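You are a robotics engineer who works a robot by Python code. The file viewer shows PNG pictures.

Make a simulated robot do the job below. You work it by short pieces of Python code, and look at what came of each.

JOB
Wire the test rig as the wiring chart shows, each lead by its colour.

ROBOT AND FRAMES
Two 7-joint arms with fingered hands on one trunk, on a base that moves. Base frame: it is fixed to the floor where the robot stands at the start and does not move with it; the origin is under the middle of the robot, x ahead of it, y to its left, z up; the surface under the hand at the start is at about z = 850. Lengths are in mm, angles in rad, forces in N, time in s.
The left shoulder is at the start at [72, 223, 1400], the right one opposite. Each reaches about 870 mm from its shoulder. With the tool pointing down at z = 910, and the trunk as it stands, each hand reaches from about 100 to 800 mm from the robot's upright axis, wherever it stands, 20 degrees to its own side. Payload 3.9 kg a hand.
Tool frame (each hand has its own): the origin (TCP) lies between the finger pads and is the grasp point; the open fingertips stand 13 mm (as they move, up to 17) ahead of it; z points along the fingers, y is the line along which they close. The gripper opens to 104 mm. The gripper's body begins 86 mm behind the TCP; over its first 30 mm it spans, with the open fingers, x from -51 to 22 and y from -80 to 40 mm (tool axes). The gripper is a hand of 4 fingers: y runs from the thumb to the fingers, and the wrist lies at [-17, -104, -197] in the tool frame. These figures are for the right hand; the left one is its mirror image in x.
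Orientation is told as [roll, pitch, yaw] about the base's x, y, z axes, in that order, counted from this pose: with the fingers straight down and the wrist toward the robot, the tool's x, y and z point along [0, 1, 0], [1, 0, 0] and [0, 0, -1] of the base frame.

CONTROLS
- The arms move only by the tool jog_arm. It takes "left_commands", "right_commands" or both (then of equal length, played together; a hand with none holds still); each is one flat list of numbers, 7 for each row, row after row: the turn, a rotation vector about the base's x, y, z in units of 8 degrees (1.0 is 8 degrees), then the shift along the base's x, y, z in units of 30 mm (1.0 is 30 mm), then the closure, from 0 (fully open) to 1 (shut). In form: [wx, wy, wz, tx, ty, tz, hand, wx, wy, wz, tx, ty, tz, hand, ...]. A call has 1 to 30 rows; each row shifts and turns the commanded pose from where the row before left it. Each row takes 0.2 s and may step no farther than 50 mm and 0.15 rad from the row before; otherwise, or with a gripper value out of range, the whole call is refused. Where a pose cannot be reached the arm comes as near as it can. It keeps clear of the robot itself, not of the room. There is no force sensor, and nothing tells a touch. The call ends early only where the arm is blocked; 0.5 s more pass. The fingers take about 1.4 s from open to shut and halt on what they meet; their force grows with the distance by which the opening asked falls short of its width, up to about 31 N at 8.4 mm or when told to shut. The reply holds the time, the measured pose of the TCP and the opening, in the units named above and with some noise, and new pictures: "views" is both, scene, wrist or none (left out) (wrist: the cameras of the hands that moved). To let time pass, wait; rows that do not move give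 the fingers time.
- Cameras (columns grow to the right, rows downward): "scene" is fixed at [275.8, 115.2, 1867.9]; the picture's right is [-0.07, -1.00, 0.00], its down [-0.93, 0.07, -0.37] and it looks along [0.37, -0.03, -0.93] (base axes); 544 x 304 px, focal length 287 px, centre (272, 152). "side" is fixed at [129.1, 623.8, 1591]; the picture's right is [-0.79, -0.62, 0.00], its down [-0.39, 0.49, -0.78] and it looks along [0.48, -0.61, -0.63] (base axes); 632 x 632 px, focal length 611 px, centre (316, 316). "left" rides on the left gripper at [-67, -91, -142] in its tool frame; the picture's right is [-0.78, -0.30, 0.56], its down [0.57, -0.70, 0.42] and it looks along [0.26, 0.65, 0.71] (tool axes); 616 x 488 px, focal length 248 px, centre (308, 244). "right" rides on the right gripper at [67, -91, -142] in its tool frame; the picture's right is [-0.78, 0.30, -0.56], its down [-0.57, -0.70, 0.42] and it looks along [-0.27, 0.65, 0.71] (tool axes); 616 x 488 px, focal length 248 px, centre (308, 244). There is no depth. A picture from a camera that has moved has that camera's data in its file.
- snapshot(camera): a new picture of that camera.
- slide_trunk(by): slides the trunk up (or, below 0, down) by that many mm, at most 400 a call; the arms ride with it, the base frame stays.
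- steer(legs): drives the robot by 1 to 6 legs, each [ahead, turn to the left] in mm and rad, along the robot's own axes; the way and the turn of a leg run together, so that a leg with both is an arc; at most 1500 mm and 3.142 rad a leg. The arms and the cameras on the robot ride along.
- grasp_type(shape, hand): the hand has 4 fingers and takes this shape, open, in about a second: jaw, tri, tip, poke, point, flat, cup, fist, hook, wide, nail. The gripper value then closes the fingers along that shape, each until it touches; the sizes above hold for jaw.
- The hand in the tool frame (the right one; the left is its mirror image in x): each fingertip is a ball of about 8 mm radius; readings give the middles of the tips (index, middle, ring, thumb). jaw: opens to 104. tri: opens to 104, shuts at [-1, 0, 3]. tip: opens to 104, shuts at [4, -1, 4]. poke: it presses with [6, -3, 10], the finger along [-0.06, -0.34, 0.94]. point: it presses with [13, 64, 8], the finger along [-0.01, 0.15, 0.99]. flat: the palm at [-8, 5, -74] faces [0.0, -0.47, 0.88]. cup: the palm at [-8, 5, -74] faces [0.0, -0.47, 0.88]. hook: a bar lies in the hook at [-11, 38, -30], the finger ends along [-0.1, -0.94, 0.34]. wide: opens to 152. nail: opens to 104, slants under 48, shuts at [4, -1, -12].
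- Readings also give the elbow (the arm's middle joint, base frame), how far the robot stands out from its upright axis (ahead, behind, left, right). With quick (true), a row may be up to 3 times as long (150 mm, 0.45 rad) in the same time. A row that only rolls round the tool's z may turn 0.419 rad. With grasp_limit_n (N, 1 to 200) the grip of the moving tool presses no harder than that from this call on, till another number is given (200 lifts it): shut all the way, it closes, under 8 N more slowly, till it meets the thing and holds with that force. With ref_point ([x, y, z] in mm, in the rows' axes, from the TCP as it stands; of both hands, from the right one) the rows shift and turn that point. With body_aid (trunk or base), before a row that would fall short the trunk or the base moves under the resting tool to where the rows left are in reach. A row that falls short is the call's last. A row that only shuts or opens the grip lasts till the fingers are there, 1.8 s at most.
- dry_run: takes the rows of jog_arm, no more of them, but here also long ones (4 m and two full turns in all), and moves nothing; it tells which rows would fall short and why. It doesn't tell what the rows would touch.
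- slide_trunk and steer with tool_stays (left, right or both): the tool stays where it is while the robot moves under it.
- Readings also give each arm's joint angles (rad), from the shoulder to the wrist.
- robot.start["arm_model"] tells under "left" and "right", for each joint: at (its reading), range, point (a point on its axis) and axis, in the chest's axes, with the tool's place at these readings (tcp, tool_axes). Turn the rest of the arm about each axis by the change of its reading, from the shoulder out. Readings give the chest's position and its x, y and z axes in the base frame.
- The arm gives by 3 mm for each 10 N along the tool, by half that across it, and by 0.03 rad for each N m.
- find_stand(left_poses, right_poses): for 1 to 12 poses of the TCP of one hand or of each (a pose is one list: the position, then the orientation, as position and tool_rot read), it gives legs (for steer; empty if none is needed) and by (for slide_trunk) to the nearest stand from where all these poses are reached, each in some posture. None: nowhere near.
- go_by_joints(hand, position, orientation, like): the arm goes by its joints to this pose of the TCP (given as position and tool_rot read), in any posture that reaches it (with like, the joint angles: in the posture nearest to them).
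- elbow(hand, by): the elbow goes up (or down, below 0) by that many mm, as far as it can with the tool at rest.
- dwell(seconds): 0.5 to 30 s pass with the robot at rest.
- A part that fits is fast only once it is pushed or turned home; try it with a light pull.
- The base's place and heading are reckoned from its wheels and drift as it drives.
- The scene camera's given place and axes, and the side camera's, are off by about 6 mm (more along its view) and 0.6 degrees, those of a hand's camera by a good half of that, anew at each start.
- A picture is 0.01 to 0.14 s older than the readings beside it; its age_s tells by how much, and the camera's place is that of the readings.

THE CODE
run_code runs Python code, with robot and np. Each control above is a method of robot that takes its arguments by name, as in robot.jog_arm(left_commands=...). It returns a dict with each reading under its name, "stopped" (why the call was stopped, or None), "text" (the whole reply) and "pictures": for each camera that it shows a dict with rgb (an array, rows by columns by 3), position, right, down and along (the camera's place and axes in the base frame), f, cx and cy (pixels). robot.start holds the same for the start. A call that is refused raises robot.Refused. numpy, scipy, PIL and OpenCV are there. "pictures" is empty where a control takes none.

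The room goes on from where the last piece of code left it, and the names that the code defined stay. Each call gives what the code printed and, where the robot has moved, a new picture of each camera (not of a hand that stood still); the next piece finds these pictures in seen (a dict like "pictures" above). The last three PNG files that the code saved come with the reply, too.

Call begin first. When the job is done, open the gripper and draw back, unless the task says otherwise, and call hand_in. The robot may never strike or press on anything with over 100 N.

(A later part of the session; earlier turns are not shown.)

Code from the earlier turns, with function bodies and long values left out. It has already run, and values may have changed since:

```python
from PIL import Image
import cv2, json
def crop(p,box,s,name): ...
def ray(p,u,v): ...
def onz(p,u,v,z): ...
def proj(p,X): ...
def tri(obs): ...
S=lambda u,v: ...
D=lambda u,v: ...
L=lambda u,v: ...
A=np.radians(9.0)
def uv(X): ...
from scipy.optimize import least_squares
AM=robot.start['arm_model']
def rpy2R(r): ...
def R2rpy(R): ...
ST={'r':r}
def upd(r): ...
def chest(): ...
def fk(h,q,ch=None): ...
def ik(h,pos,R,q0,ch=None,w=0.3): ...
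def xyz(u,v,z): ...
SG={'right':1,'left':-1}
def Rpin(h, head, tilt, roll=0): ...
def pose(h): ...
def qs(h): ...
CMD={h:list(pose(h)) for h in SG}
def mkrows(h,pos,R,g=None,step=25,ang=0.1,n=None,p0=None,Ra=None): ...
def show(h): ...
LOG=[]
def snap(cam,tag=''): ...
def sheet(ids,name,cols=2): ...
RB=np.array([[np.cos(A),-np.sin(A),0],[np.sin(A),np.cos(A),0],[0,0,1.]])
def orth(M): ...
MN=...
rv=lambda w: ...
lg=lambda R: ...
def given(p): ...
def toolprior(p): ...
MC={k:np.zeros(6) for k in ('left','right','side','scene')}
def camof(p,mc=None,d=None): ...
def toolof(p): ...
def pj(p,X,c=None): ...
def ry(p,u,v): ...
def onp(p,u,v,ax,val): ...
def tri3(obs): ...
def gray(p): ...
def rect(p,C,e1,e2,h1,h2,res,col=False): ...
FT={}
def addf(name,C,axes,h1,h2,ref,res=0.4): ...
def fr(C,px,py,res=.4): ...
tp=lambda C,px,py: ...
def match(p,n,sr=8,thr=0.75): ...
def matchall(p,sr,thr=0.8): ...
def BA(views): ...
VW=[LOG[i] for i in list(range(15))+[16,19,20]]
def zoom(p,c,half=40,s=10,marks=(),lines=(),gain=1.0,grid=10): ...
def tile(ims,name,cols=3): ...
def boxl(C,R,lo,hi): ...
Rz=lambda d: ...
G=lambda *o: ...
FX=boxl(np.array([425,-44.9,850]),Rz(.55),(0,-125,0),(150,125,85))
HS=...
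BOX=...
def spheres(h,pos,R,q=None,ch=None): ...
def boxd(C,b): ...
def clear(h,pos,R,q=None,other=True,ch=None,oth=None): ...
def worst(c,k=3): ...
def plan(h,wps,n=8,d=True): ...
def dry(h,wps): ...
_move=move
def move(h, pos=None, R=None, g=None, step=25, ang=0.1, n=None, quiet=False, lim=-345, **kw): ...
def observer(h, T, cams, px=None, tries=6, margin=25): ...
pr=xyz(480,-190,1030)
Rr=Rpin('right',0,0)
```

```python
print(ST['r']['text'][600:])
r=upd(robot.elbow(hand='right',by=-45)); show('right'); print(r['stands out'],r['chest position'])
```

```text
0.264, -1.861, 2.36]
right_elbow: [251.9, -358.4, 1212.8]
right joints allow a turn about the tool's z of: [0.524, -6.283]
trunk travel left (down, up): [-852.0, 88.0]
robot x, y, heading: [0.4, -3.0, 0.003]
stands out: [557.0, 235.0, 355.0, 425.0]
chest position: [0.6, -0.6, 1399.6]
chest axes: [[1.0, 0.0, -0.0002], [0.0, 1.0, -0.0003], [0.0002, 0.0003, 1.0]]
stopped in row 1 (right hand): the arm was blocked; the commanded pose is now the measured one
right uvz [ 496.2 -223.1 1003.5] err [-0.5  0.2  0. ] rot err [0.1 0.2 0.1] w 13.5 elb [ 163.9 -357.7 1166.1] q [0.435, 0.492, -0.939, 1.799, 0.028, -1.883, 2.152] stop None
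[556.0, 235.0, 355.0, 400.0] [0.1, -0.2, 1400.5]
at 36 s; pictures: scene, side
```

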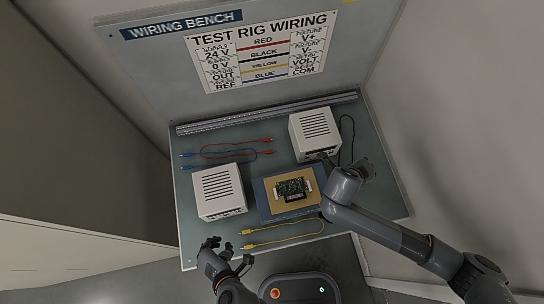

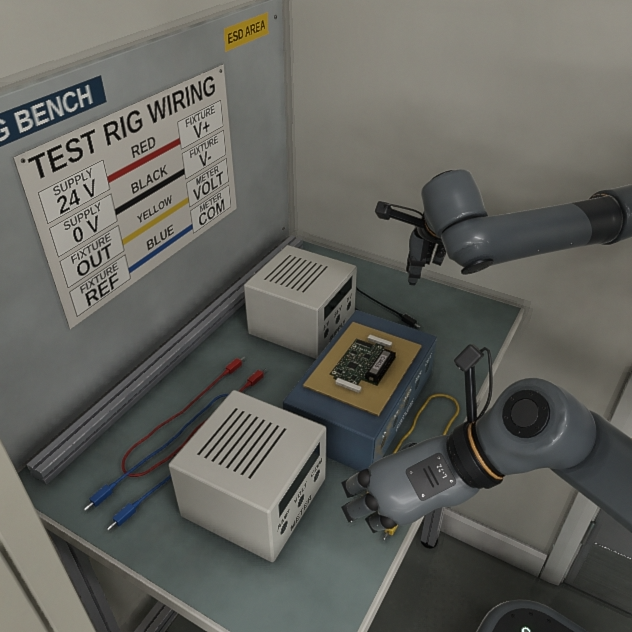

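```python
r=upd(robot.slide_trunk(by=70)); 
for h in SG: CMD[h][0]=CMD[h][0]+[0,0,70]; show(h)
print(r['chest position'],r['trunk travel left (down, up)'])
W=[(xyz(340,330,1070),Rpin('left',-70,20,0)),(xyz(260,450,1050),Rpin('left',-120,30,0)),(xyz(120,520,1050),Rpin('left',-165,55,0))]
plan('left',W)
a=snap('scene');b=snap('side');print(a['position'],b['position'])
```

```text
right uvz [ 496.1 -221.9 1074.4] err [-0.8  1.3  0.9] rot err [-0.   0.1  0. ] w 13.5 elb [ 162.8 -358.  1234. ] q [0.436, 0.492, -0.941, 1.799, 0.026, -1.885, 2.154] stop None
left uvz [ 380.9  198.7 1070.2] err [ 1.1 -1.2  0.2] rot err [-0.1  0.1  0.2] w 13.0 elb [ -83.4  303.4 1261.9] q [-0.775, 0.354, -0.506, 2.293, -0.794, -1.091, 2.018] stop None
[-0.5, -0.7, 1469.9] [-922.0, 18.0]
left q [-1.13, 0.82, 0.06, 2.36, 0.15, -0.45, 1.19] e 0.0 elb [ -98.5  418.1 1397.3] min clear [(118.2, 'cab', 9), (128.4, 'met', 0), (180.2, 'fix', 1)]
left q [-0.89, 0.84, 0.54, 1.76, 1.96, -1.28, -0.91] e 0.0 elb [ -49.4  437.8 1360.7] min clear [(108.9, 'cab', 9), (174.4, 'met', 0), (202.9, 'table', 0)]
left q [-0.57, 1.1, 0.11, 1.23, 1.89, -1.99, -1.45] e 0.0 elb [  49.3  473.7 1359.5] min clear [(139.7, 'cab', 9), (225.6, 'table', 0), (275.6, 'met', 3)]
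every row is in reach
[ 275.8  115.2 1867.9] [ 129.1  623.8 1591. ]
at 37 s; pictures: scene, right, left, side
```

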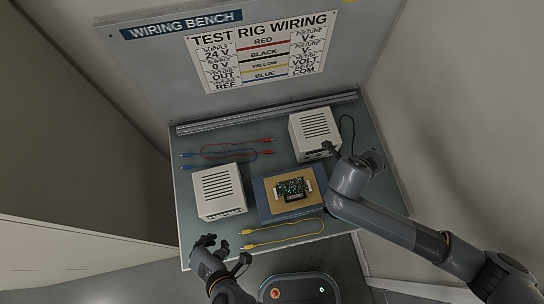

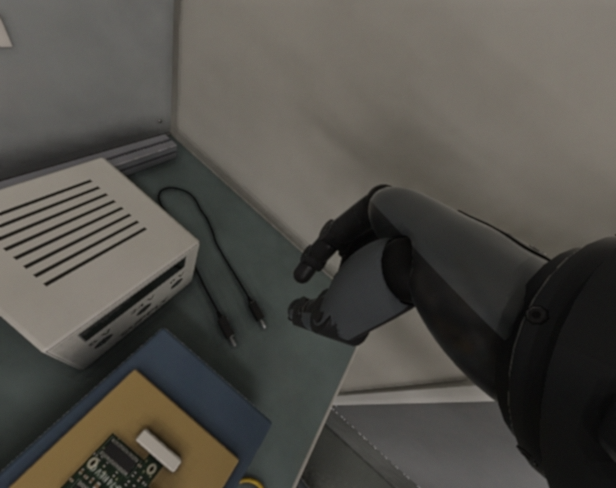

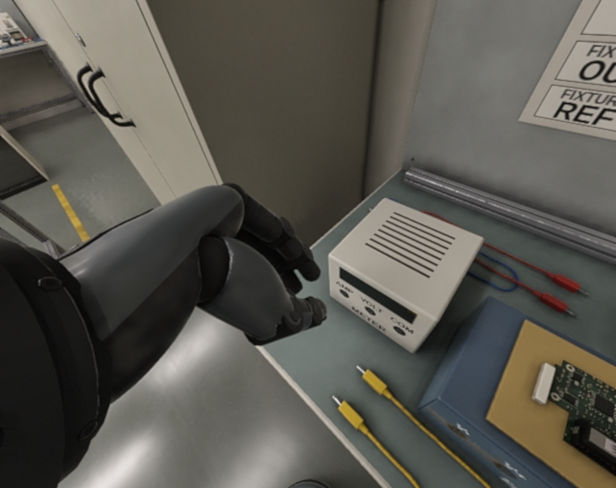

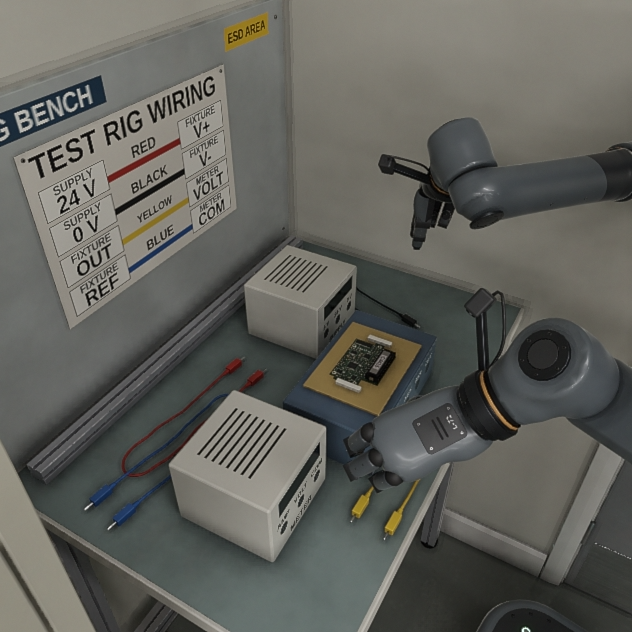

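```python
ids=[snap('left')['id'],snap('right')['id']]
for w in W:
    move('left',*w); ids.append(snap('left')['id'])
print(ids); sheet(ids[2:],'a.png')
```

```text
left uvz [ 339.3  329.4 1069.6] err [-0.6 -0.7 -0.4] rot err [0.  0.  0.1] w 13.0 elb [ -78.6  440.8 1421. ] q [-1.157, 0.941, 0.035, 2.321, -0.038, -0.393, 1.457] stop None
left uvz [ 260.1  449.6 1050.9] err [ 0.2 -0.3  0.9] rot err [-0.  -0.1  0.2] w 13.0 elb [ -52.4  431.5 1352.4] q [-0.876, 0.801, 0.564, 1.772, 1.923, -1.307, -0.894] stop None
left uvz [ 120.   516.1 1049.2] err [ 0.6 -3.9 -0.8] rot err [ 0.2 -0.1 -0.1] w 13.0 elb [  59.6  483.9 1376. ] q [-0.586, 1.19, -0.002, 1.248, 2.007, -1.904, -1.477] stop None
[25, 26, 27, 28, 29]
at 44 s; pictures: scene, left, side, a.png
```

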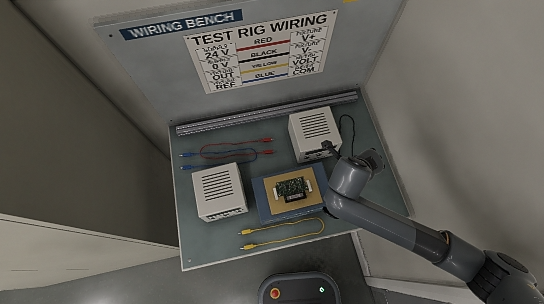

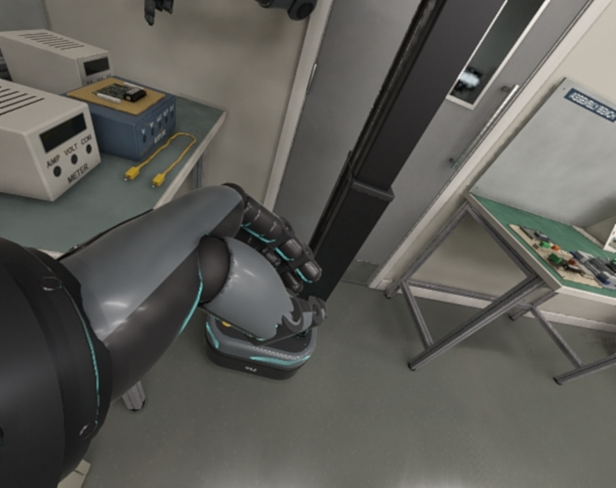

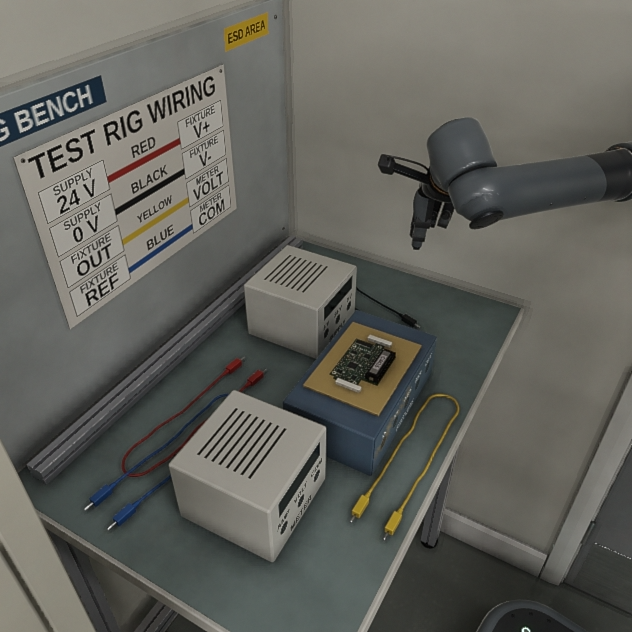

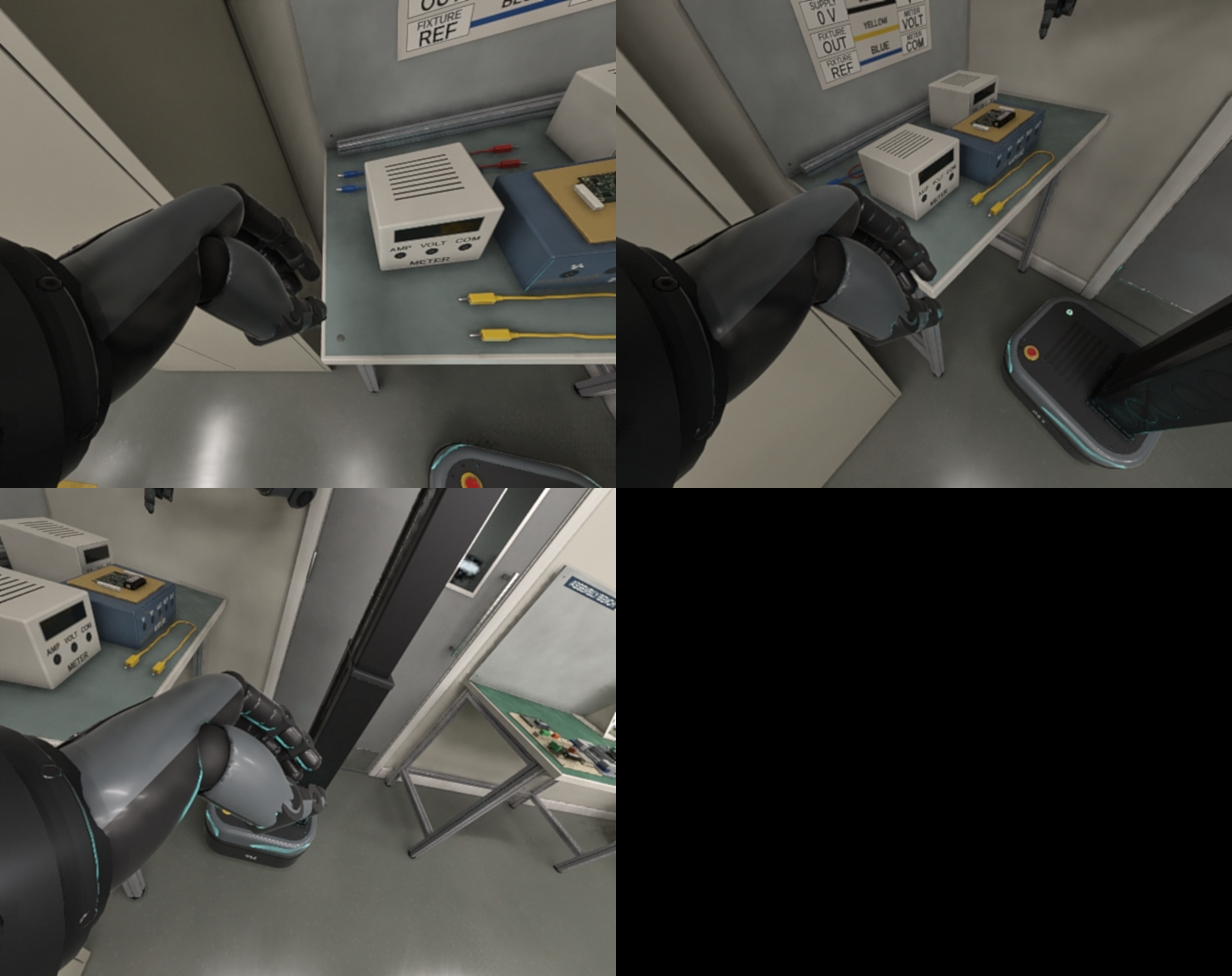

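```python
print(onp(LOG[29],410,368,2,0),onp(LOG[29],387,296,2,0))
move('left',*W[1]);move('left',xyz(340,300,1070),Rpin('left',-80,10,0))
def Gf(h):
    s=SG[h];a=np.array([7.9*s,13.2,3.9]);b=np.array([-0.1*s,-15.1,3.0]);y=(a-b)/np.linalg.norm(a-b);x=np.cross(y,[0,0,1.]);x/=np.linalg.norm(x)
    return (a+b)/2,np.array([x,y,np.cross(x,y)]).T
def gp(h,U,head,tilt,roll=0):
    # tool pose that has the pinch middle at U (bench frame)
    o,Gm=Gf(h);R=Rpin(h,head,tilt,roll)@Gm.T;return xyz(*U)-R@o,R
print(Rpin('right',0,0,-60)[:,2])
KP={'24V':('right',(595,-174,892),0,30,60),'0V':('right',(590,-219,892),0,35,0),'OUT':('right',(400,-135,892),0,35,0),'V-':('right',(400,45,892),0,35,0),'VOLTr':('right',(455,188,892),0,35,0),
'VOLT':('left',(455,188,892),0,35,0),'V+l':('left',(400,0,892),0,35,0),'kpick':('right',(560,-315,859),0,0,0),'kplace':('right',(480,-250,859),180,0,0),'ypick':('right',(365,136,859),90,35,0),
'rpickL':('left',(735,-15,859),-90,35,0),'rpickR':('right',(735,-15,859),90,0,0),'bpickR':('right',(740,295,859),90,35,0),'bpickL':('left',(740,295,859),-90,0,0)}
for (bu,bv,bh) in [(0,170,0),(60,170,0),(60,170,-15)]:
  print('base',bu,bv,bh)
  for n,(h,U,hd,tl,rl) in KP.items():
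    out=[]
    for cz in (1400,1280):
        ch=(xyz(bu,bv,cz),Rz(9+bh));p,R=gp(h,U,hd,tl,rl)
        q,e=ik(h,p,R,np.array([0,.3,-.6,1.6,-.5,-1.2,1.5]),ch);out.append('%s e%.0f elb%s'%(q.round(1).tolist(),e,uv(fk(h,q,ch)[2][3]).round()))
    print(' ',n,*out)
```

```text
[-857.2  109.2    0. ] [-869.1 -378.4    0. ]
left uvz [ 259.6  448.  1049.8] err [-0.1 -2.  -0.2] rot err [0.1 0.1 0.3] w 13.0 elb [ -26.1  473.4 1424.5] q [-1.028, 1.096, 0.436, 1.735, 2.248, -1.072, -1.035] stop None
left uvz [ 339.8  299.8 1069.5] err [-0.2 -0.2 -0.5] rot err [ 0.1  0.2 -0. ] w 13.0 elb [-116.8  328.5 1309.8] q [-0.963, 0.4, 0.024, 2.473, 0.255, -0.84, 0.483] stop None
[ 0.1 -0.9 -0.5]
base 0 170 0
  24V [0.3, 0.2, 0.3, 1.2, 0.6, -1.4, 1.9] e0 elb[ 192. -125. 1144.] [0.3, 0.2, 0.4, 1.5, 0.5, -1.7, 2.0] e0 elb[ 194. -115. 1023.]
  0V [0.2, 0.2, -0.1, 1.2, -0.6, -1.2, 2.4] e0 elb[ 145.  -98. 1122.] [0.1, 0.2, -0.1, 1.6, -0.5, -1.4, 2.2] e0 elb[ 144.  -97. 1002.]
  OUT [-0.5, 0.1, -0.4, 1.8, -0.8, -1.2, 2.5] e0 elb[ -40.  -60. 1130.] [-0.5, 0.0, -0.4, 2.1, -0.8, -1.4, 2.2] e0 elb[ -46.  -39. 1012.]
  V- [-0.3, -0.1, -0.7, 1.5, -1.0, -1.5, 2.8] e0 elb[  -1.   -7. 1121.] [-0.3, -0.1, -0.8, 1.9, -1.0, -1.7, 2.5] e0 elb[  -5.   -2. 1003.]
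  VOLTr [0.0, -0.4, -0.7, 1.0, -0.9, -1.6, 3.0] e3 elb[ 101.   73. 1140.] [0.0, -0.4, -0.8, 1.4, -1.0, -1.9, 2.7] e0 elb[  92.   75. 1020.]
  VOLT [0.0, -0.3, -0.8, 1.1, -0.9, -1.6, 2.9] e0 elb[  92.  294. 1128.] [-0.1, -0.3, -0.8, 1.5, -1.0, -1.8, 2.7] e0 elb[  78.  283. 1011.]
  V+l [0.1, -0.4, -1.1, 1.0, -0.6, -1.7, 3.0] e69 elb[ 107.  260. 1144.] [0.2, -0.4, -1.2, 1.2, -0.6, -2.0, 3.0] e49 elb[ 127.  258. 1029.]
  kpick [0.5, 0.4, -0.3, 0.6, -0.1, -1.4, 2.0] e0 elb[ 254. -133. 1184.] [0.4, 0.4, -0.1, 1.1, -0.2, -1.7, 1.8] e0 elb[ 226. -150. 1051.]
  kplace [0.5, 1.0, -1.1, 0.7, -0.6, 1.1, 1.0] e0 elb[ 204. -267. 1251.] [0.6, 1.4, -1.3, 1.2, -0.5, 1.0, 1.2] e0 elb[ 179. -321. 1234.]
  ypick [-0.3, 0.4, -0.8, 1.8, -0.3, -0.6, 1.5] e0 elb[ -14. -155. 1140.] [-0.4, 0.6, -0.8, 2.2, -0.2, -0.9, 1.4] e0 elb[ -20. -182. 1035.]
  rpickL [1.1, -0.2, -2.5, 0.3, 1.1, -0.2, 2.5] e80 elb[ 296.  277. 1242.] [1.3, -0.2, -2.3, 0.4, 1.5, -0.2, 1.9] e22 elb[ 320.  259. 1173.]
  rpickR [1.1, 0.1, -2.5, 0.4, 1.5, -0.3, 1.5] e1 elb[ 328.  -33. 1248.] [0.7, 0.3, -0.5, 1.0, 0.1, -1.0, 0.9] e0 elb[ 286.  -88. 1080.]
  bpickR [1.1, -0.2, -2.5, 0.3, 1.2, -0.1, 2.3] e61 elb[ 301.   46. 1238.] [1.3, -0.1, -2.0, 0.4, 1.5, -0.3, 1.6] e4 elb[ 331.   58. 1172.]
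  bpickL [1.1, 0.0, -2.5, 0.4, 1.4, -0.4, 1.7] e10 elb[ 326.  348. 1249.] [0.8, 0.2, -0.6, 0.9, 0.0, -1.0, 1.0] e0 elb[ 300.  393. 1090.]
base 60 170 0
  24V [0.1, 0.2, 0.3, 1.4, 0.6, -1.5, 1.9] e0 elb[ 193. -115. 1123.] [0.1, 0.2, 0.4, 1.8, 0.5, -1.8, 2.0] e0 elb[ 202. -108. 1003.]
  0V [-0.0, 0.2, -0.2, 1.4, -0.6, -1.2, 2.4] e0 elb[ 144.  -97. 1113.] [-0.0, 0.1, -0.1, 1.8, -0.6, -1.4, 2.1] e0 elb[146. -84. 992.]
  OUT [-0.7, 0.1, -0.4, 1.9, -0.9, -1.2, 2.6] e0 elb[ -33.  -61. 1156.] [-0.7, 0.1, -0.4, 2.3, -0.9, -1.4, 2.3] e0 elb[ -49.  -40. 1046.]
  V- [-0.5, -0.0, -0.8, 1.7, -1.1, -1.5, 2.9] e0 elb[  11.  -22. 1135.] [-0.5, -0.0, -0.9, 2.0, -1.1, -1.7, 2.6] e0 elb[   3.  -21. 1018.]
  VOLTr [-0.2, -0.4, -0.8, 1.1, -1.1, -1.6, 3.0] e1 elb[ 102.   75. 1140.] [-0.2, -0.3, -1.0, 1.5, -1.1, -1.9, 2.8] e0 elb[ 103.   64. 1016.]
  VOLT [-0.2, -0.3, -0.8, 1.3, -1.0, -1.6, 3.0] e0 elb[  95.  296. 1128.] [-0.2, -0.3, -0.9, 1.6, -1.1, -1.9, 2.7] e0 elb[  89.  295. 1009.]
  V+l [-0.1, -0.4, -1.1, 1.1, -0.8, -1.7, 3.0] e68 elb[ 114.  260. 1142.] [-0.0, -0.4, -1.3, 1.3, -0.8, -2.0, 3.0] e49 elb[ 128.  259. 1022.]
  kpick [0.3, 0.4, -0.1, 1.0, -0.2, -1.5, 2.0] e0 elb[ 239. -144. 1145.] [0.2, 0.4, 0.0, 1.4, -0.3, -1.8, 1.8] e0 elb[ 228. -148. 1022.]
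  kplace [0.3, 1.2, -1.1, 1.0, -0.6, 1.0, 1.0] e0 elb[ 212. -303. 1274.] [0.2, 1.5, -0.8, 1.4, -0.7, 1.0, 1.2] e0 elb[ 176. -336. 1230.]
  ypick [-0.5, 0.5, -0.8, 1.9, -0.5, -0.5, 1.6] e0 elb[  -5. -154. 1160.] [-0.5, 0.6, -0.9, 2.3, -0.4, -0.8, 1.5] e0 elb[  -6. -194. 1063.]
  rpickL [1.1, -0.3, -2.5, 0.3, 1.0, -0.2, 2.5] e39 elb[ 344.  272. 1232.] [0.9, -0.1, -1.0, 0.7, 0.3, -0.7, 1.7] e0 elb[ 357.  300. 1110.]
  rpickR [0.5, 0.2, -0.7, 0.9, -0.1, -0.8, 1.1] e0 elb[ 306.  -90. 1167.] [0.5, 0.3, -0.5, 1.3, -0.0, -1.1, 0.9] e0 elb[ 294. -115. 1044.]
  bpickR [1.0, -0.2, -2.5, 0.3, 1.1, -0.1, 2.4] e19 elb[ 349.   50. 1225.] [0.7, -0.0, -0.8, 0.9, 0.2, -0.7, 1.4] e0 elb[ 339.    2. 1077.]
  bpickL [0.6, 0.1, -0.7, 0.8, -0.1, -0.8, 1.2] e0 elb[ 320.  392. 1174.] [0.5, 0.2, -0.6, 1.2, -0.1, -1.2, 1.0] e0 elb[ 309.  421. 1048.]
base 60 170 -15
  24V [0.4, 0.1, 0.1, 1.2, 0.5, -1.4, 1.8] e0 elb[ 197. -114. 1141.] [0.4, 0.0, 0.2, 1.5, 0.4, -1.8, 1.9] e0 elb[ 203.  -99. 1022.]
  0V [0.2, 0.0, -0.3, 1.2, -0.7, -1.1, 2.4] e0 elb[ 147.  -78. 1119.] [0.2, 0.0, -0.3, 1.6, -0.6, -1.4, 2.1] e0 elb[145. -85. 999.]
  OUT [-0.5, 0.1, -0.6, 1.8, -0.9, -1.2, 2.5] e0 elb[ -41.  -49. 1130.] [-0.5, 0.1, -0.6, 2.1, -0.9, -1.4, 2.2] e0 elb[ -47.  -31. 1014.]
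  V- [-0.4, -0.0, -0.9, 1.5, -1.0, -1.5, 2.8] e0 elb[  -2.   -3. 1124.] [-0.4, -0.1, -1.0, 1.9, -1.1, -1.7, 2.5] e0 elb[  -9.    4. 1008.]
  VOLTr [-0.1, -0.4, -1.1, 1.0, -0.9, -1.6, 3.0] e7 elb[ 103.   64. 1141.] [-0.1, -0.4, -1.1, 1.3, -0.9, -1.9, 2.8] e0 elb[ 100.   66. 1022.]
  VOLT [-0.3, -0.2, -0.7, 1.5, -1.0, -1.7, 3.0] e0 elb[ 105.  308. 1126.] [-0.3, -0.2, -0.8, 1.8, -1.1, -1.9, 2.7] e0 elb[  99.  307. 1008.]
  V+l [-0.2, -0.4, -0.9, 1.2, -0.9, -1.8, 3.0] e62 elb[ 134.  247. 1140.] [-0.2, -0.4, -1.0, 1.4, -1.0, -2.0, 3.0] e41 elb[ 132.  245. 1022.]
  kpick [0.6, 0.2, -0.4, 0.7, -0.2, -1.4, 2.0] e0 elb[ 252. -135. 1179.] [0.5, 0.2, -0.2, 1.1, -0.3, -1.7, 1.8] e0 elb[ 227. -146. 1046.]
  kplace [0.7, 0.9, -1.5, 0.7, -0.6, 1.0, 1.0] e0 elb[ 205. -287. 1261.] [0.4, 1.0, -0.5, 1.5, 1.7, -1.3, -1.3] e0 elb[ 132. -310. 1134.]
  ypick [-0.3, 0.5, -1.0, 1.8, -0.3, -0.6, 1.4] e0 elb[ -23. -145. 1136.] [-0.3, 0.5, -1.0, 2.2, -0.2, -0.9, 1.4] e0 elb[ -31. -167. 1027.]
  rpickL [0.7, -0.0, -0.9, 0.4, 0.0, -0.4, 1.9] e0 elb[ 374.  261. 1197.] [0.6, 0.1, -0.6, 1.1, 0.0, -0.9, 1.6] e0 elb[ 363.  321. 1050.]
  rpickR [1.1, -0.1, -2.5, 0.3, 1.4, -0.4, 1.6] e2 elb[ 327.  -42. 1247.] [0.8, 0.1, -0.7, 1.0, 0.1, -1.0, 0.9] e0 elb[ 289.  -99. 1083.]
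  bpickR [1.1, -0.4, -2.5, 0.3, 1.1, -0.1, 2.3] e67 elb[ 300.   34. 1238.] [1.3, -0.4, -2.2, 0.4, 1.5, -0.3, 1.7] e9 elb[ 328.   49. 1172.]
  bpickL [0.3, 0.4, -0.5, 1.1, -0.1, -0.9, 1.2] e0 elb[ 325.  426. 1150.] [0.3, 0.5, -0.4, 1.5, -0.0, -1.2, 1.0] e0 elb[ 321.  447. 1034.]
at 49 s; pictures: scene, left, side
```

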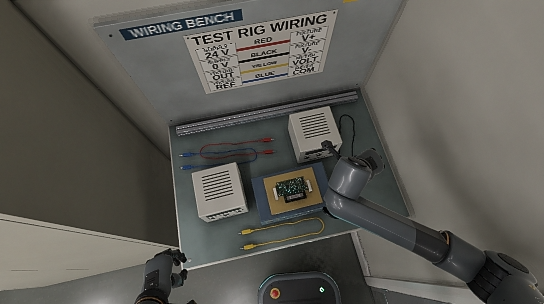

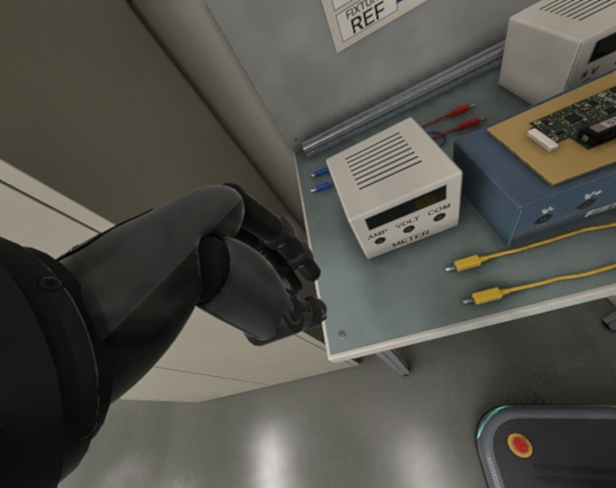

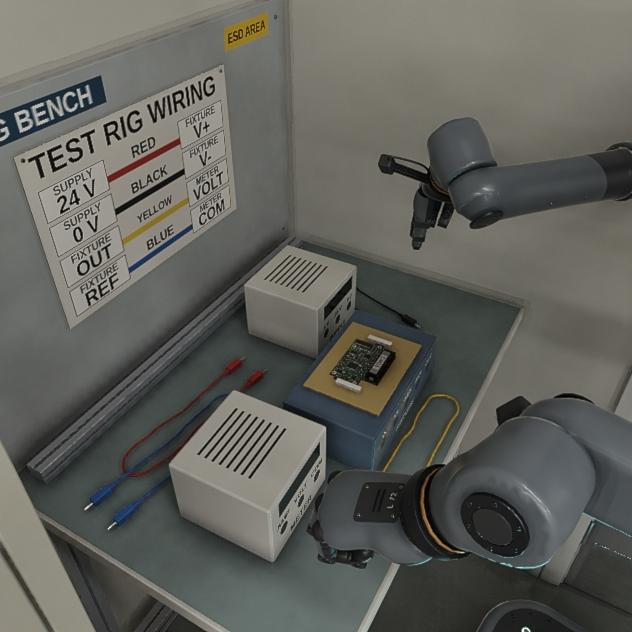

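```python
a=snap('left');print(a['id'])
print('leg',tri3([(a,405,373),(LOG[28],322,375),(LOG[27],376,391),(LOG[29],138,407)]))
for z in (150,200,250): print(z,[onp(LOG[20],u,v,2,z).round() for u,v in [(259,295),(268,279),(297,272),(325,274),(338,290)]],onp(LOG[28],387,365,2,z).round(),onp(LOG[28],445,298,2,z).round())
print(tri3([(LOG[20],275.5,293.5),(a,519,445),(LOG[28],415,353)]))
move('left',xyz(380,190,1070),Rpin('left',-80,10,0))
print(ST['r']['stands out'])
```

```text
30
leg (array([415.1, 327.2, -37.1]), [[0.4, -1.1], [1.5, -0.3], [-1.9, -1.9], [2.0, 0.6]])
150 [array([167., 180., 150.]), array([232., 116., 150.]), array([230., -47., 150.]), array([ 186., -194.,  150.]), array([  94., -239.,  150.])] [219. 164. 150.] [ 176. -250.  150.]
200 [array([170., 177., 200.]), array([234., 114., 200.]), array([232., -44., 200.]), array([ 189., -186.,  200.]), array([ 100., -230.,  200.])] [217. 180. 200.] [ 176. -215.  200.]
250 [array([174., 173., 250.]), array([235., 113., 250.]), array([234., -41., 250.]), array([ 192., -179.,  250.]), array([ 106., -221.,  250.])] [215. 196. 250.] [ 177. -179.  250.]
(array([161.9,  94. , 244.2]), [[-0.6, -0.0], [0.3, -0.3], [0.2, 0.3]])
left uvz [ 380.4  187.9 1071. ] err [ 0.7 -2.   1. ] rot err [ 0.2  0.2 -0. ] w 13.0 elb [ -73.8  273.9 1242.2] q [-0.728, 0.216, -0.312, 2.421, -0.175, -1.044, 0.614] stop None
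[557.0, 235.0, 314.0, 400.0]
at 50 s; pictures: scene, left, side
```

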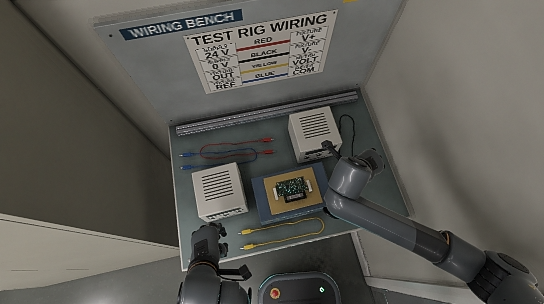

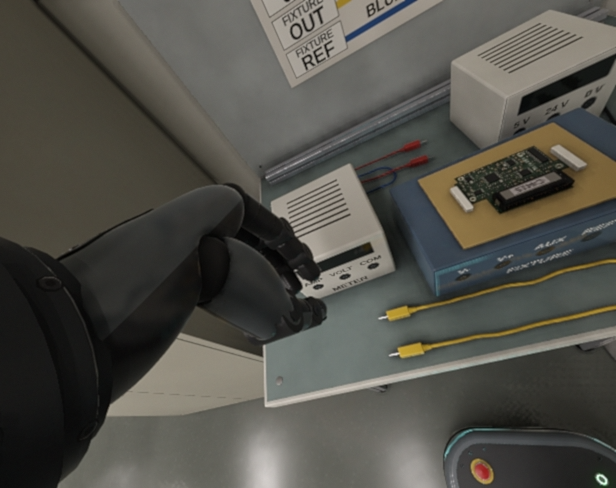

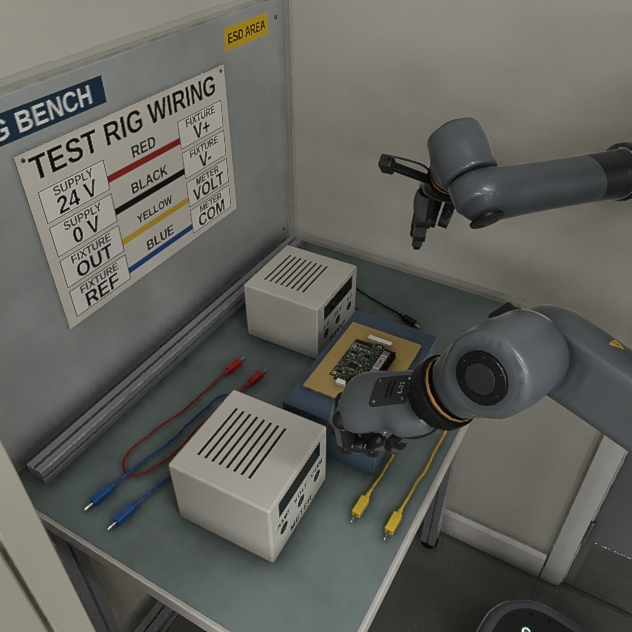

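```python
def base(): 
    x,y,h=ST['r']['robot x, y, heading'];return uv([x,y,0])[:2],np.degrees(h-A)
def sync():
    for h in SG: CMD[h]=list(pose(h))
r=upd(robot.steer(legs=[[0,np.radians(5)],[-280,0]]));print(base(),r['stopped'])
b,hd=base();d=np.array([60,165])-b;th=np.degrees(np.arctan2(d[1],d[0]))
r=upd(robot.steer(legs=[[0,np.radians(th-hd)],[float(np.linalg.norm(d)),0],[0,np.radians(-5-th)]]));print(base(),r['stopped'])
sync();show('left');show('right');print(r['chest position'])
```

```text
(array([-278.2,   17. ]), np.float64(-3.9006756233356734)) None
(array([ 56.5, 168.3]), np.float64(-4.530929197979579)) None
left uvz [ 423.8  385.9 1071.6] err [0. 0. 0.] rot err [0. 0. 0.] w 13.0 elb [ -32.8  436.1 1243.3] q [-0.73, 0.216, -0.312, 2.421, -0.173, -1.042, 0.613] stop None
right uvz [ 571.   -13.4 1074.5] err [0. 0. 0.] rot err [0. 0. 0.] w 13.5 elb [ 250.4 -170.4 1239.3] q [0.435, 0.49, -0.942, 1.794, 0.024, -1.88, 2.154] stop None
[32.6, 176.5, 1471.2]
at 59 s; pictures: scene, right, left, side
```

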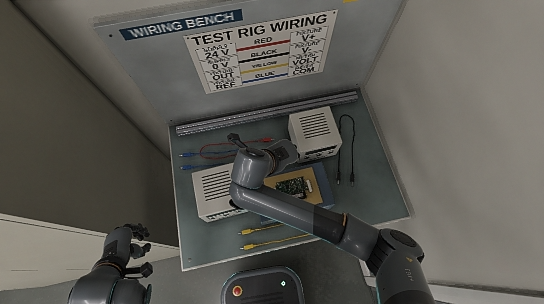

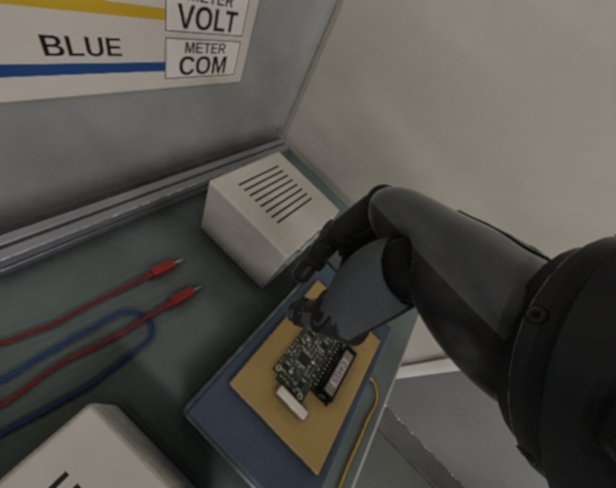

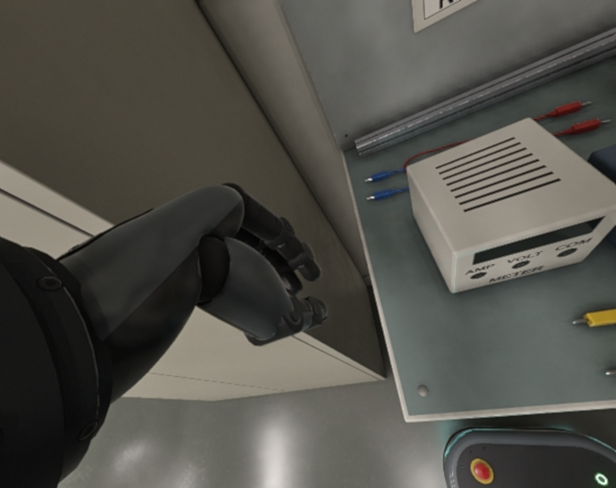

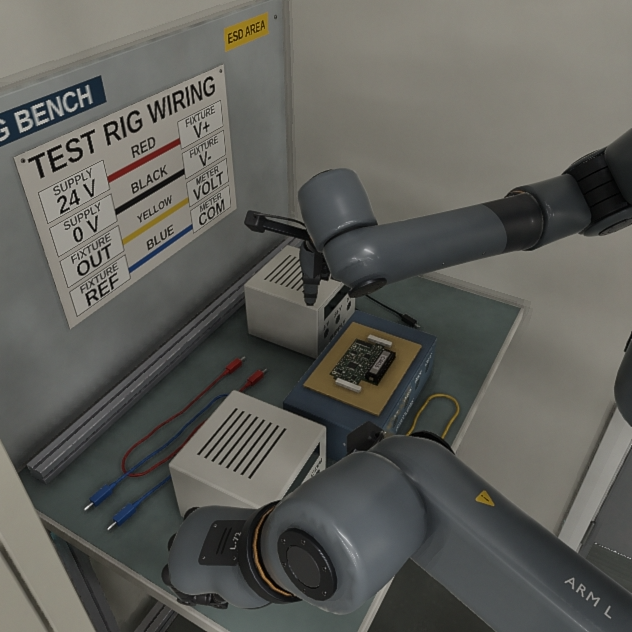

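```python
for p in LOG:
    if p['cam'] in SG: camof(p)
RB0=RB.copy();T0=np.zeros(3)
def uv(X): return np.array(X,float)@RB+T0
def xyz(u,v,z): return RB@(np.array([u,v,z],float)-T0)
def toolprior(p):
    t,R=given(p);m,M=MN[p['cam']];R1=R@M.T;t1=t-R1@m;t2,R2=p['tcp']
    return uv((t1+t2)/2),RB.T@rv(lg(R2@R1.T)/2)@R1
def camof(p,mc=None,d=None):
    mc=MC[p['cam']] if mc is None else mc; d=p.get('d',np.zeros(6)) if d is None else d
    if p['cam'] in SG:
        if 'tp' not in p: p['tp']=toolprior(p)
        t,R=p['tp']; t=t+d[:3];R=rv(d[3:])@R; m,M=MN[p['cam']]
        return t+R@(m+mc[:3]),R@rv(mc[3:])@M
    t,R=given(p); return RB0.T@t+mc[:3]+d[:3],rv(d[3:])@rv(mc[3:])@RB0.T@R
def spheres(h,pos,R,q=None,ch=None):
    S=HS.copy();S[:,0]*=SG[h];C=uv(pos+S[:,:3]@R.T);r=S[:,3]
    if q is not None:
        pts=uv(fk(h,q,ch)[2]);e=[pts[3],pts[4],(pts[4]*2+pts[5])/3,(pts[4]+pts[5]*2)/3,(pts[2]+pts[3])/2]
        C=np.vstack([C,e]);r=np.r_[r,85,60,52,55,65]
    return C,r
def observer(h,T,cams,px=None,margin=25,oth=None,q0=None,wc=.5):
    m,M=MN[h];px=px or ((170,230) if h=='right' else (446,230));q0=qs(h) if q0 is None else q0;rg=np.array(AM[h]['range'])
    o='left' if h=='right' else 'right';oth=oth or spheres(o,*CMD[o],qs(o))
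    def f(q):
        p,R,pts=fk(h,q);c=uv(p+R@m);Y=(np.array(T)-c)@(RB.T@R@M);u=np.array([308,244])+247.6*Y[:2]/max(Y[2],20)
        cl=np.concatenate([np.minimum(v-margin,0) for v in clear(h,p,R,q,oth=oth).values()])
        return np.r_[(c-cams)*wc,(u-px)/np.array([15,25]),cl*2,(q-q0)*4,np.maximum(np.abs(q-rg.mean(1))-(np.ptp(rg,axis=1)/2-.3),0)*80]
    s=least_squares(f,np.clip(q0,rg[:,0]+.06,rg[:,1]-.06),bounds=(rg[:,0]+.05,rg[:,1]-.05),max_nfev=60)
    p,R,_=fk(h,s.x);c=uv(p+R@m);Y=(np.array(T)-c)@(RB.T@R@M)
    print('obs',h,'cam',c,'px',np.array([308,244])+247.6*Y[:2]/Y[2],'tcp',uv(p),'q',s.x.round(2).tolist(),worst(clear(h,p,R,s.x,oth=oth)))
    return p,R
def loc(p,sr=3,st=.7,sa=.0018,quiet=False,thr=.8):
    for it in range(2):
        o={n:x for n,x in matchall(p,sr if it==0 else 2,thr).items() if FT[n].get('ok')}
        if not o: 
            print('no features',p['id']);return p
        X=np.array([FT[n]['X'] for n in o]);U=np.array(list(o.values()));sc=np.array([st]*3+[sa]*3)
        def f(x):
            e=((pj(p,X,camof(p,d=x*sc))-U)/.2).ravel();return np.r_[e/(1+(e/2)**2)**.25,x]
        p['d']=least_squares(f,p.get('d',np.zeros(6))/sc).x*sc
    e=np.linalg.norm(pj(p,X)-U,axis=1)
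    if not quiet: print('loc',p['id'],p['cam'],len(o),'med %.2f max %.2f'%(np.median(e),e.max()),p['d'][:3],p['d'][3:]*1000)
    return p
def rebase(views):
    # fold the views' common offset into the bench transform
    global A,RB,T0
    def f(x):
        r=[]
        for p in views:
            t,R=p['tp'];t2,R2=toolof(p);Rr=rv([0,0,x[3]/1000])
            r+=[Rr@t+x[:3]-t2,lg(Rr@R@R2.T)*400]
        return np.concatenate(r)
    s=least_squares(f,np.zeros(4));x=s.x;print('rebase',x,'rms',np.sqrt(np.mean(s.fun**2)))
    Rr=rv([0,0,x[3]/1000]);A-=x[3]/1000;RB=rv([0,0,A]);T0=Rr@T0+x[:3]
    for p in views:
        t2,R2=toolof(p);t,R=p['tp'];p['tp']=(Rr@t+x[:3],Rr@R);p['d']=np.r_[t2-p['tp'][0],lg(R2@p['tp'][1].T)]
a=loc(snap('left'),15,8,.01,thr=.75);b=loc(snap('right'),15,8,.01,thr=.75)
print(snap('side')['position'])
```

```text
loc 31 left 13 med 0.09 max 0.29 [ 2.3 -0.2 -0.6] [ 2.5 -0.7 -0.6]
loc 32 right 10 med 0.12 max 0.56 [2.2 1.5 0.8] [-1.   1.6 -2.2]
[ 129.1  623.8 1591. ]
at 59 s; pictures: none, as the robot has not moved
```

```python
rebase([a,b])
pr,Rr=gp('right',(500,-90,1040),30,10,0)
plan('right',[(pr,Rr)])
move('right',pr,Rr)
pl,Rl=observer('left',(490,-90,1075),np.array([400,90,1120]))
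plan('left',[(xyz(400,260,1070),CMD['left'][1]),(pl,Rl)])
```

```text
rebase [ 2.1  1.1  0.1 -0.8] rms 0.6252279599502889
right q [0.14, 0.72, -0.88, 2.03, -0.05, -1.78, 2.24] e 0.0 elb [ 159.7 -234.4 1244.5] min clear [(74.9, 'pcb', 0), (95.9, 'fix', 0), (109.5, 'sup', 0)]
every row is in reach
right uvz [ 494.8  -91.6 1043.7] err [-1.2  0.3  1. ] rot err [ 0.2  0.  -0. ] w 13.5 elb [ 160.2 -234.4 1245.2] q [0.14, 0.719, -0.874, 2.026, -0.047, -1.78, 2.239] stop None
obs left cam [ 399.6   90.  1121. ] px [459.9 196.4] tcp [498.5   6.5 993.7] q [-0.18, -0.03, -0.68, 1.57, 0.35, -0.34, 0.52] [(25.0, 'pcb', 1), (46.0, 'fix', 1), (47.6, 'met', 11)]
left q [-0.78, 0.04, -0.71, 2.31, -0.67, -1.04, 0.79] e 0.0 elb [ -44.2  374.7 1248.8] min clear [(37.4, 'cab', 9), (109.5, 'met', 0), (145.2, 'arm', 20)]
left q [-0.13, 0.05, -0.76, 1.55, 0.2, -0.28, 0.76] e 0.0 elb [ 131.5  383.5 1182.2] min clear [(25.0, 'pcb', 1), (37.7, 'met', 8), (46.0, 'fix', 1)]
every row is in reach
at 61 s; pictures: scene, right, side
```

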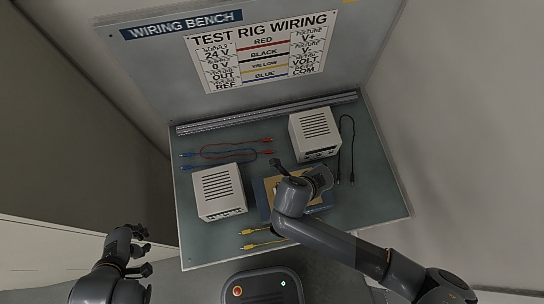

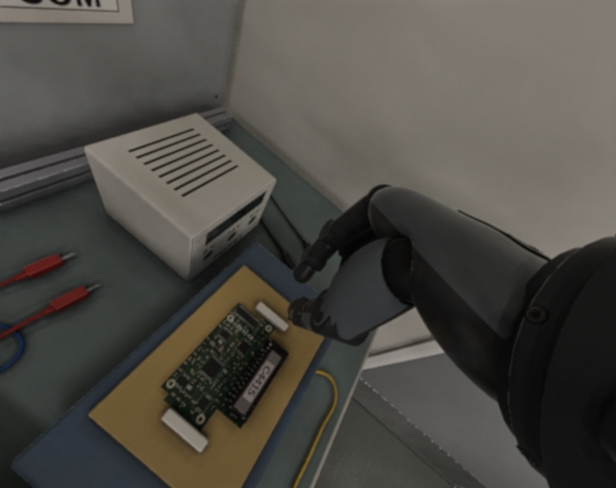

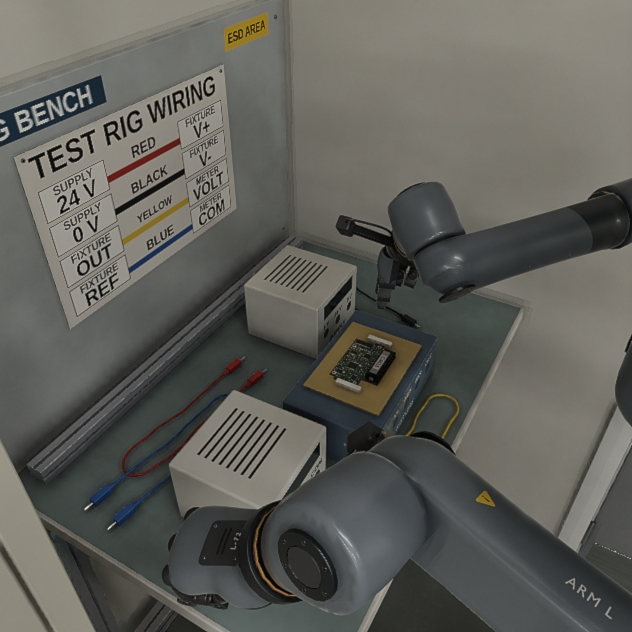

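```python
move('left',xyz(400,260,1070))
pl=pl+[0,0,15]
move('left',pl,Rl)
a=loc(snap('left'));ar=loc(snap('right'))
p2,R2=gp('right',(500,-120,1050),110,0,0)
plan('right',[(p2,R2)])
move('right',p2,R2)
b=loc(snap('left'));br=loc(snap('right'))
def drawS(p,pr,S,c,half=110,s=4):
    t,R=toolof(pr);im=zoom(p,c,half,s,gain=1.7,grid=20);x0,y0=int(round(c[0]))-half,int(round(c[1]))-half
    tc,Rc=camof(p)
    for x in S:
        X=t+R@x[:3];u=(pj(p,X)-[x0,y0])*s;cv2.circle(im,(int(u[0]),int(u[1])),int(x[3]*p['f']/((X-tc)@Rc)[2]*s),(0,255,0),1,cv2.LINE_AA)
    return im
tile([drawS(x,y,HS,pj(x,toolof(y)[0]+[0,0,60])) for x,y in((a,ar),(b,br))],'a.png',2)
```

```text
left uvz [ 398.6  257.5 1070.6] err [-1.  -2.7  0.6] rot err [0. 0. 0.] w 13.0 elb [ -24.   425.  1236.4] q [-0.681, 0.213, -0.744, 2.323, -0.642, -1.121, 0.967] stop None
left uvz [ 498.9    6.3 1007.2] err [ 0.4 -0.1 -1.6] rot err [ 0.1 -0.   0. ] w 13.0 elb [ 144.4  404.4 1181. ] q [-0.077, 0.141, -0.843, 1.559, -0.033, -0.255, 1.108] stop None
loc 34 left 22 med 0.08 max 1.05 [-0.2  0.6 -0.2] [0.2 1.  0.1]
loc 35 right 8 med 0.12 max 0.95 [0.4 0.7 0.2] [-0.9 -0.5 -0.8]
right q [0.21, 1.39, -1.03, 2.14, 0.11, -0.67, 1.33] e 0.0 elb [ 143.6 -337.9 1401.6] min clear [(17.1, 'wall', 22), (67.0, 'arm', 13), (76.1, 'pcb', 1)]
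every row is in reach
elbow lowered [ 135.7 -324.4 1360.7]
elbow lowered [ 127.2 -321.8 1353.2]
elbow lowered [ 122.3 -317.6 1343. ]
right uvz [ 503.1 -123.9 1053.3] err [ 1.9  0.3 -0.2] rot err [ 0.  -0.4 -0. ] w 13.5 elb [ 126.1 -329.6 1379. ] q [0.089, 1.318, -0.874, 2.149, 0.155, -0.709, 1.204] stop None
loc 36 left 25 med 0.14 max 1.07 [-0.   0.9  0. ] [0.3 1.  0.8]
loc 37 right 14 med 0.05 max 0.28 [ 0.4 -0.2  0.5] [-1.   0.8 -0.8]
at 73 s; pictures: scene, right, left, side, a.png
```

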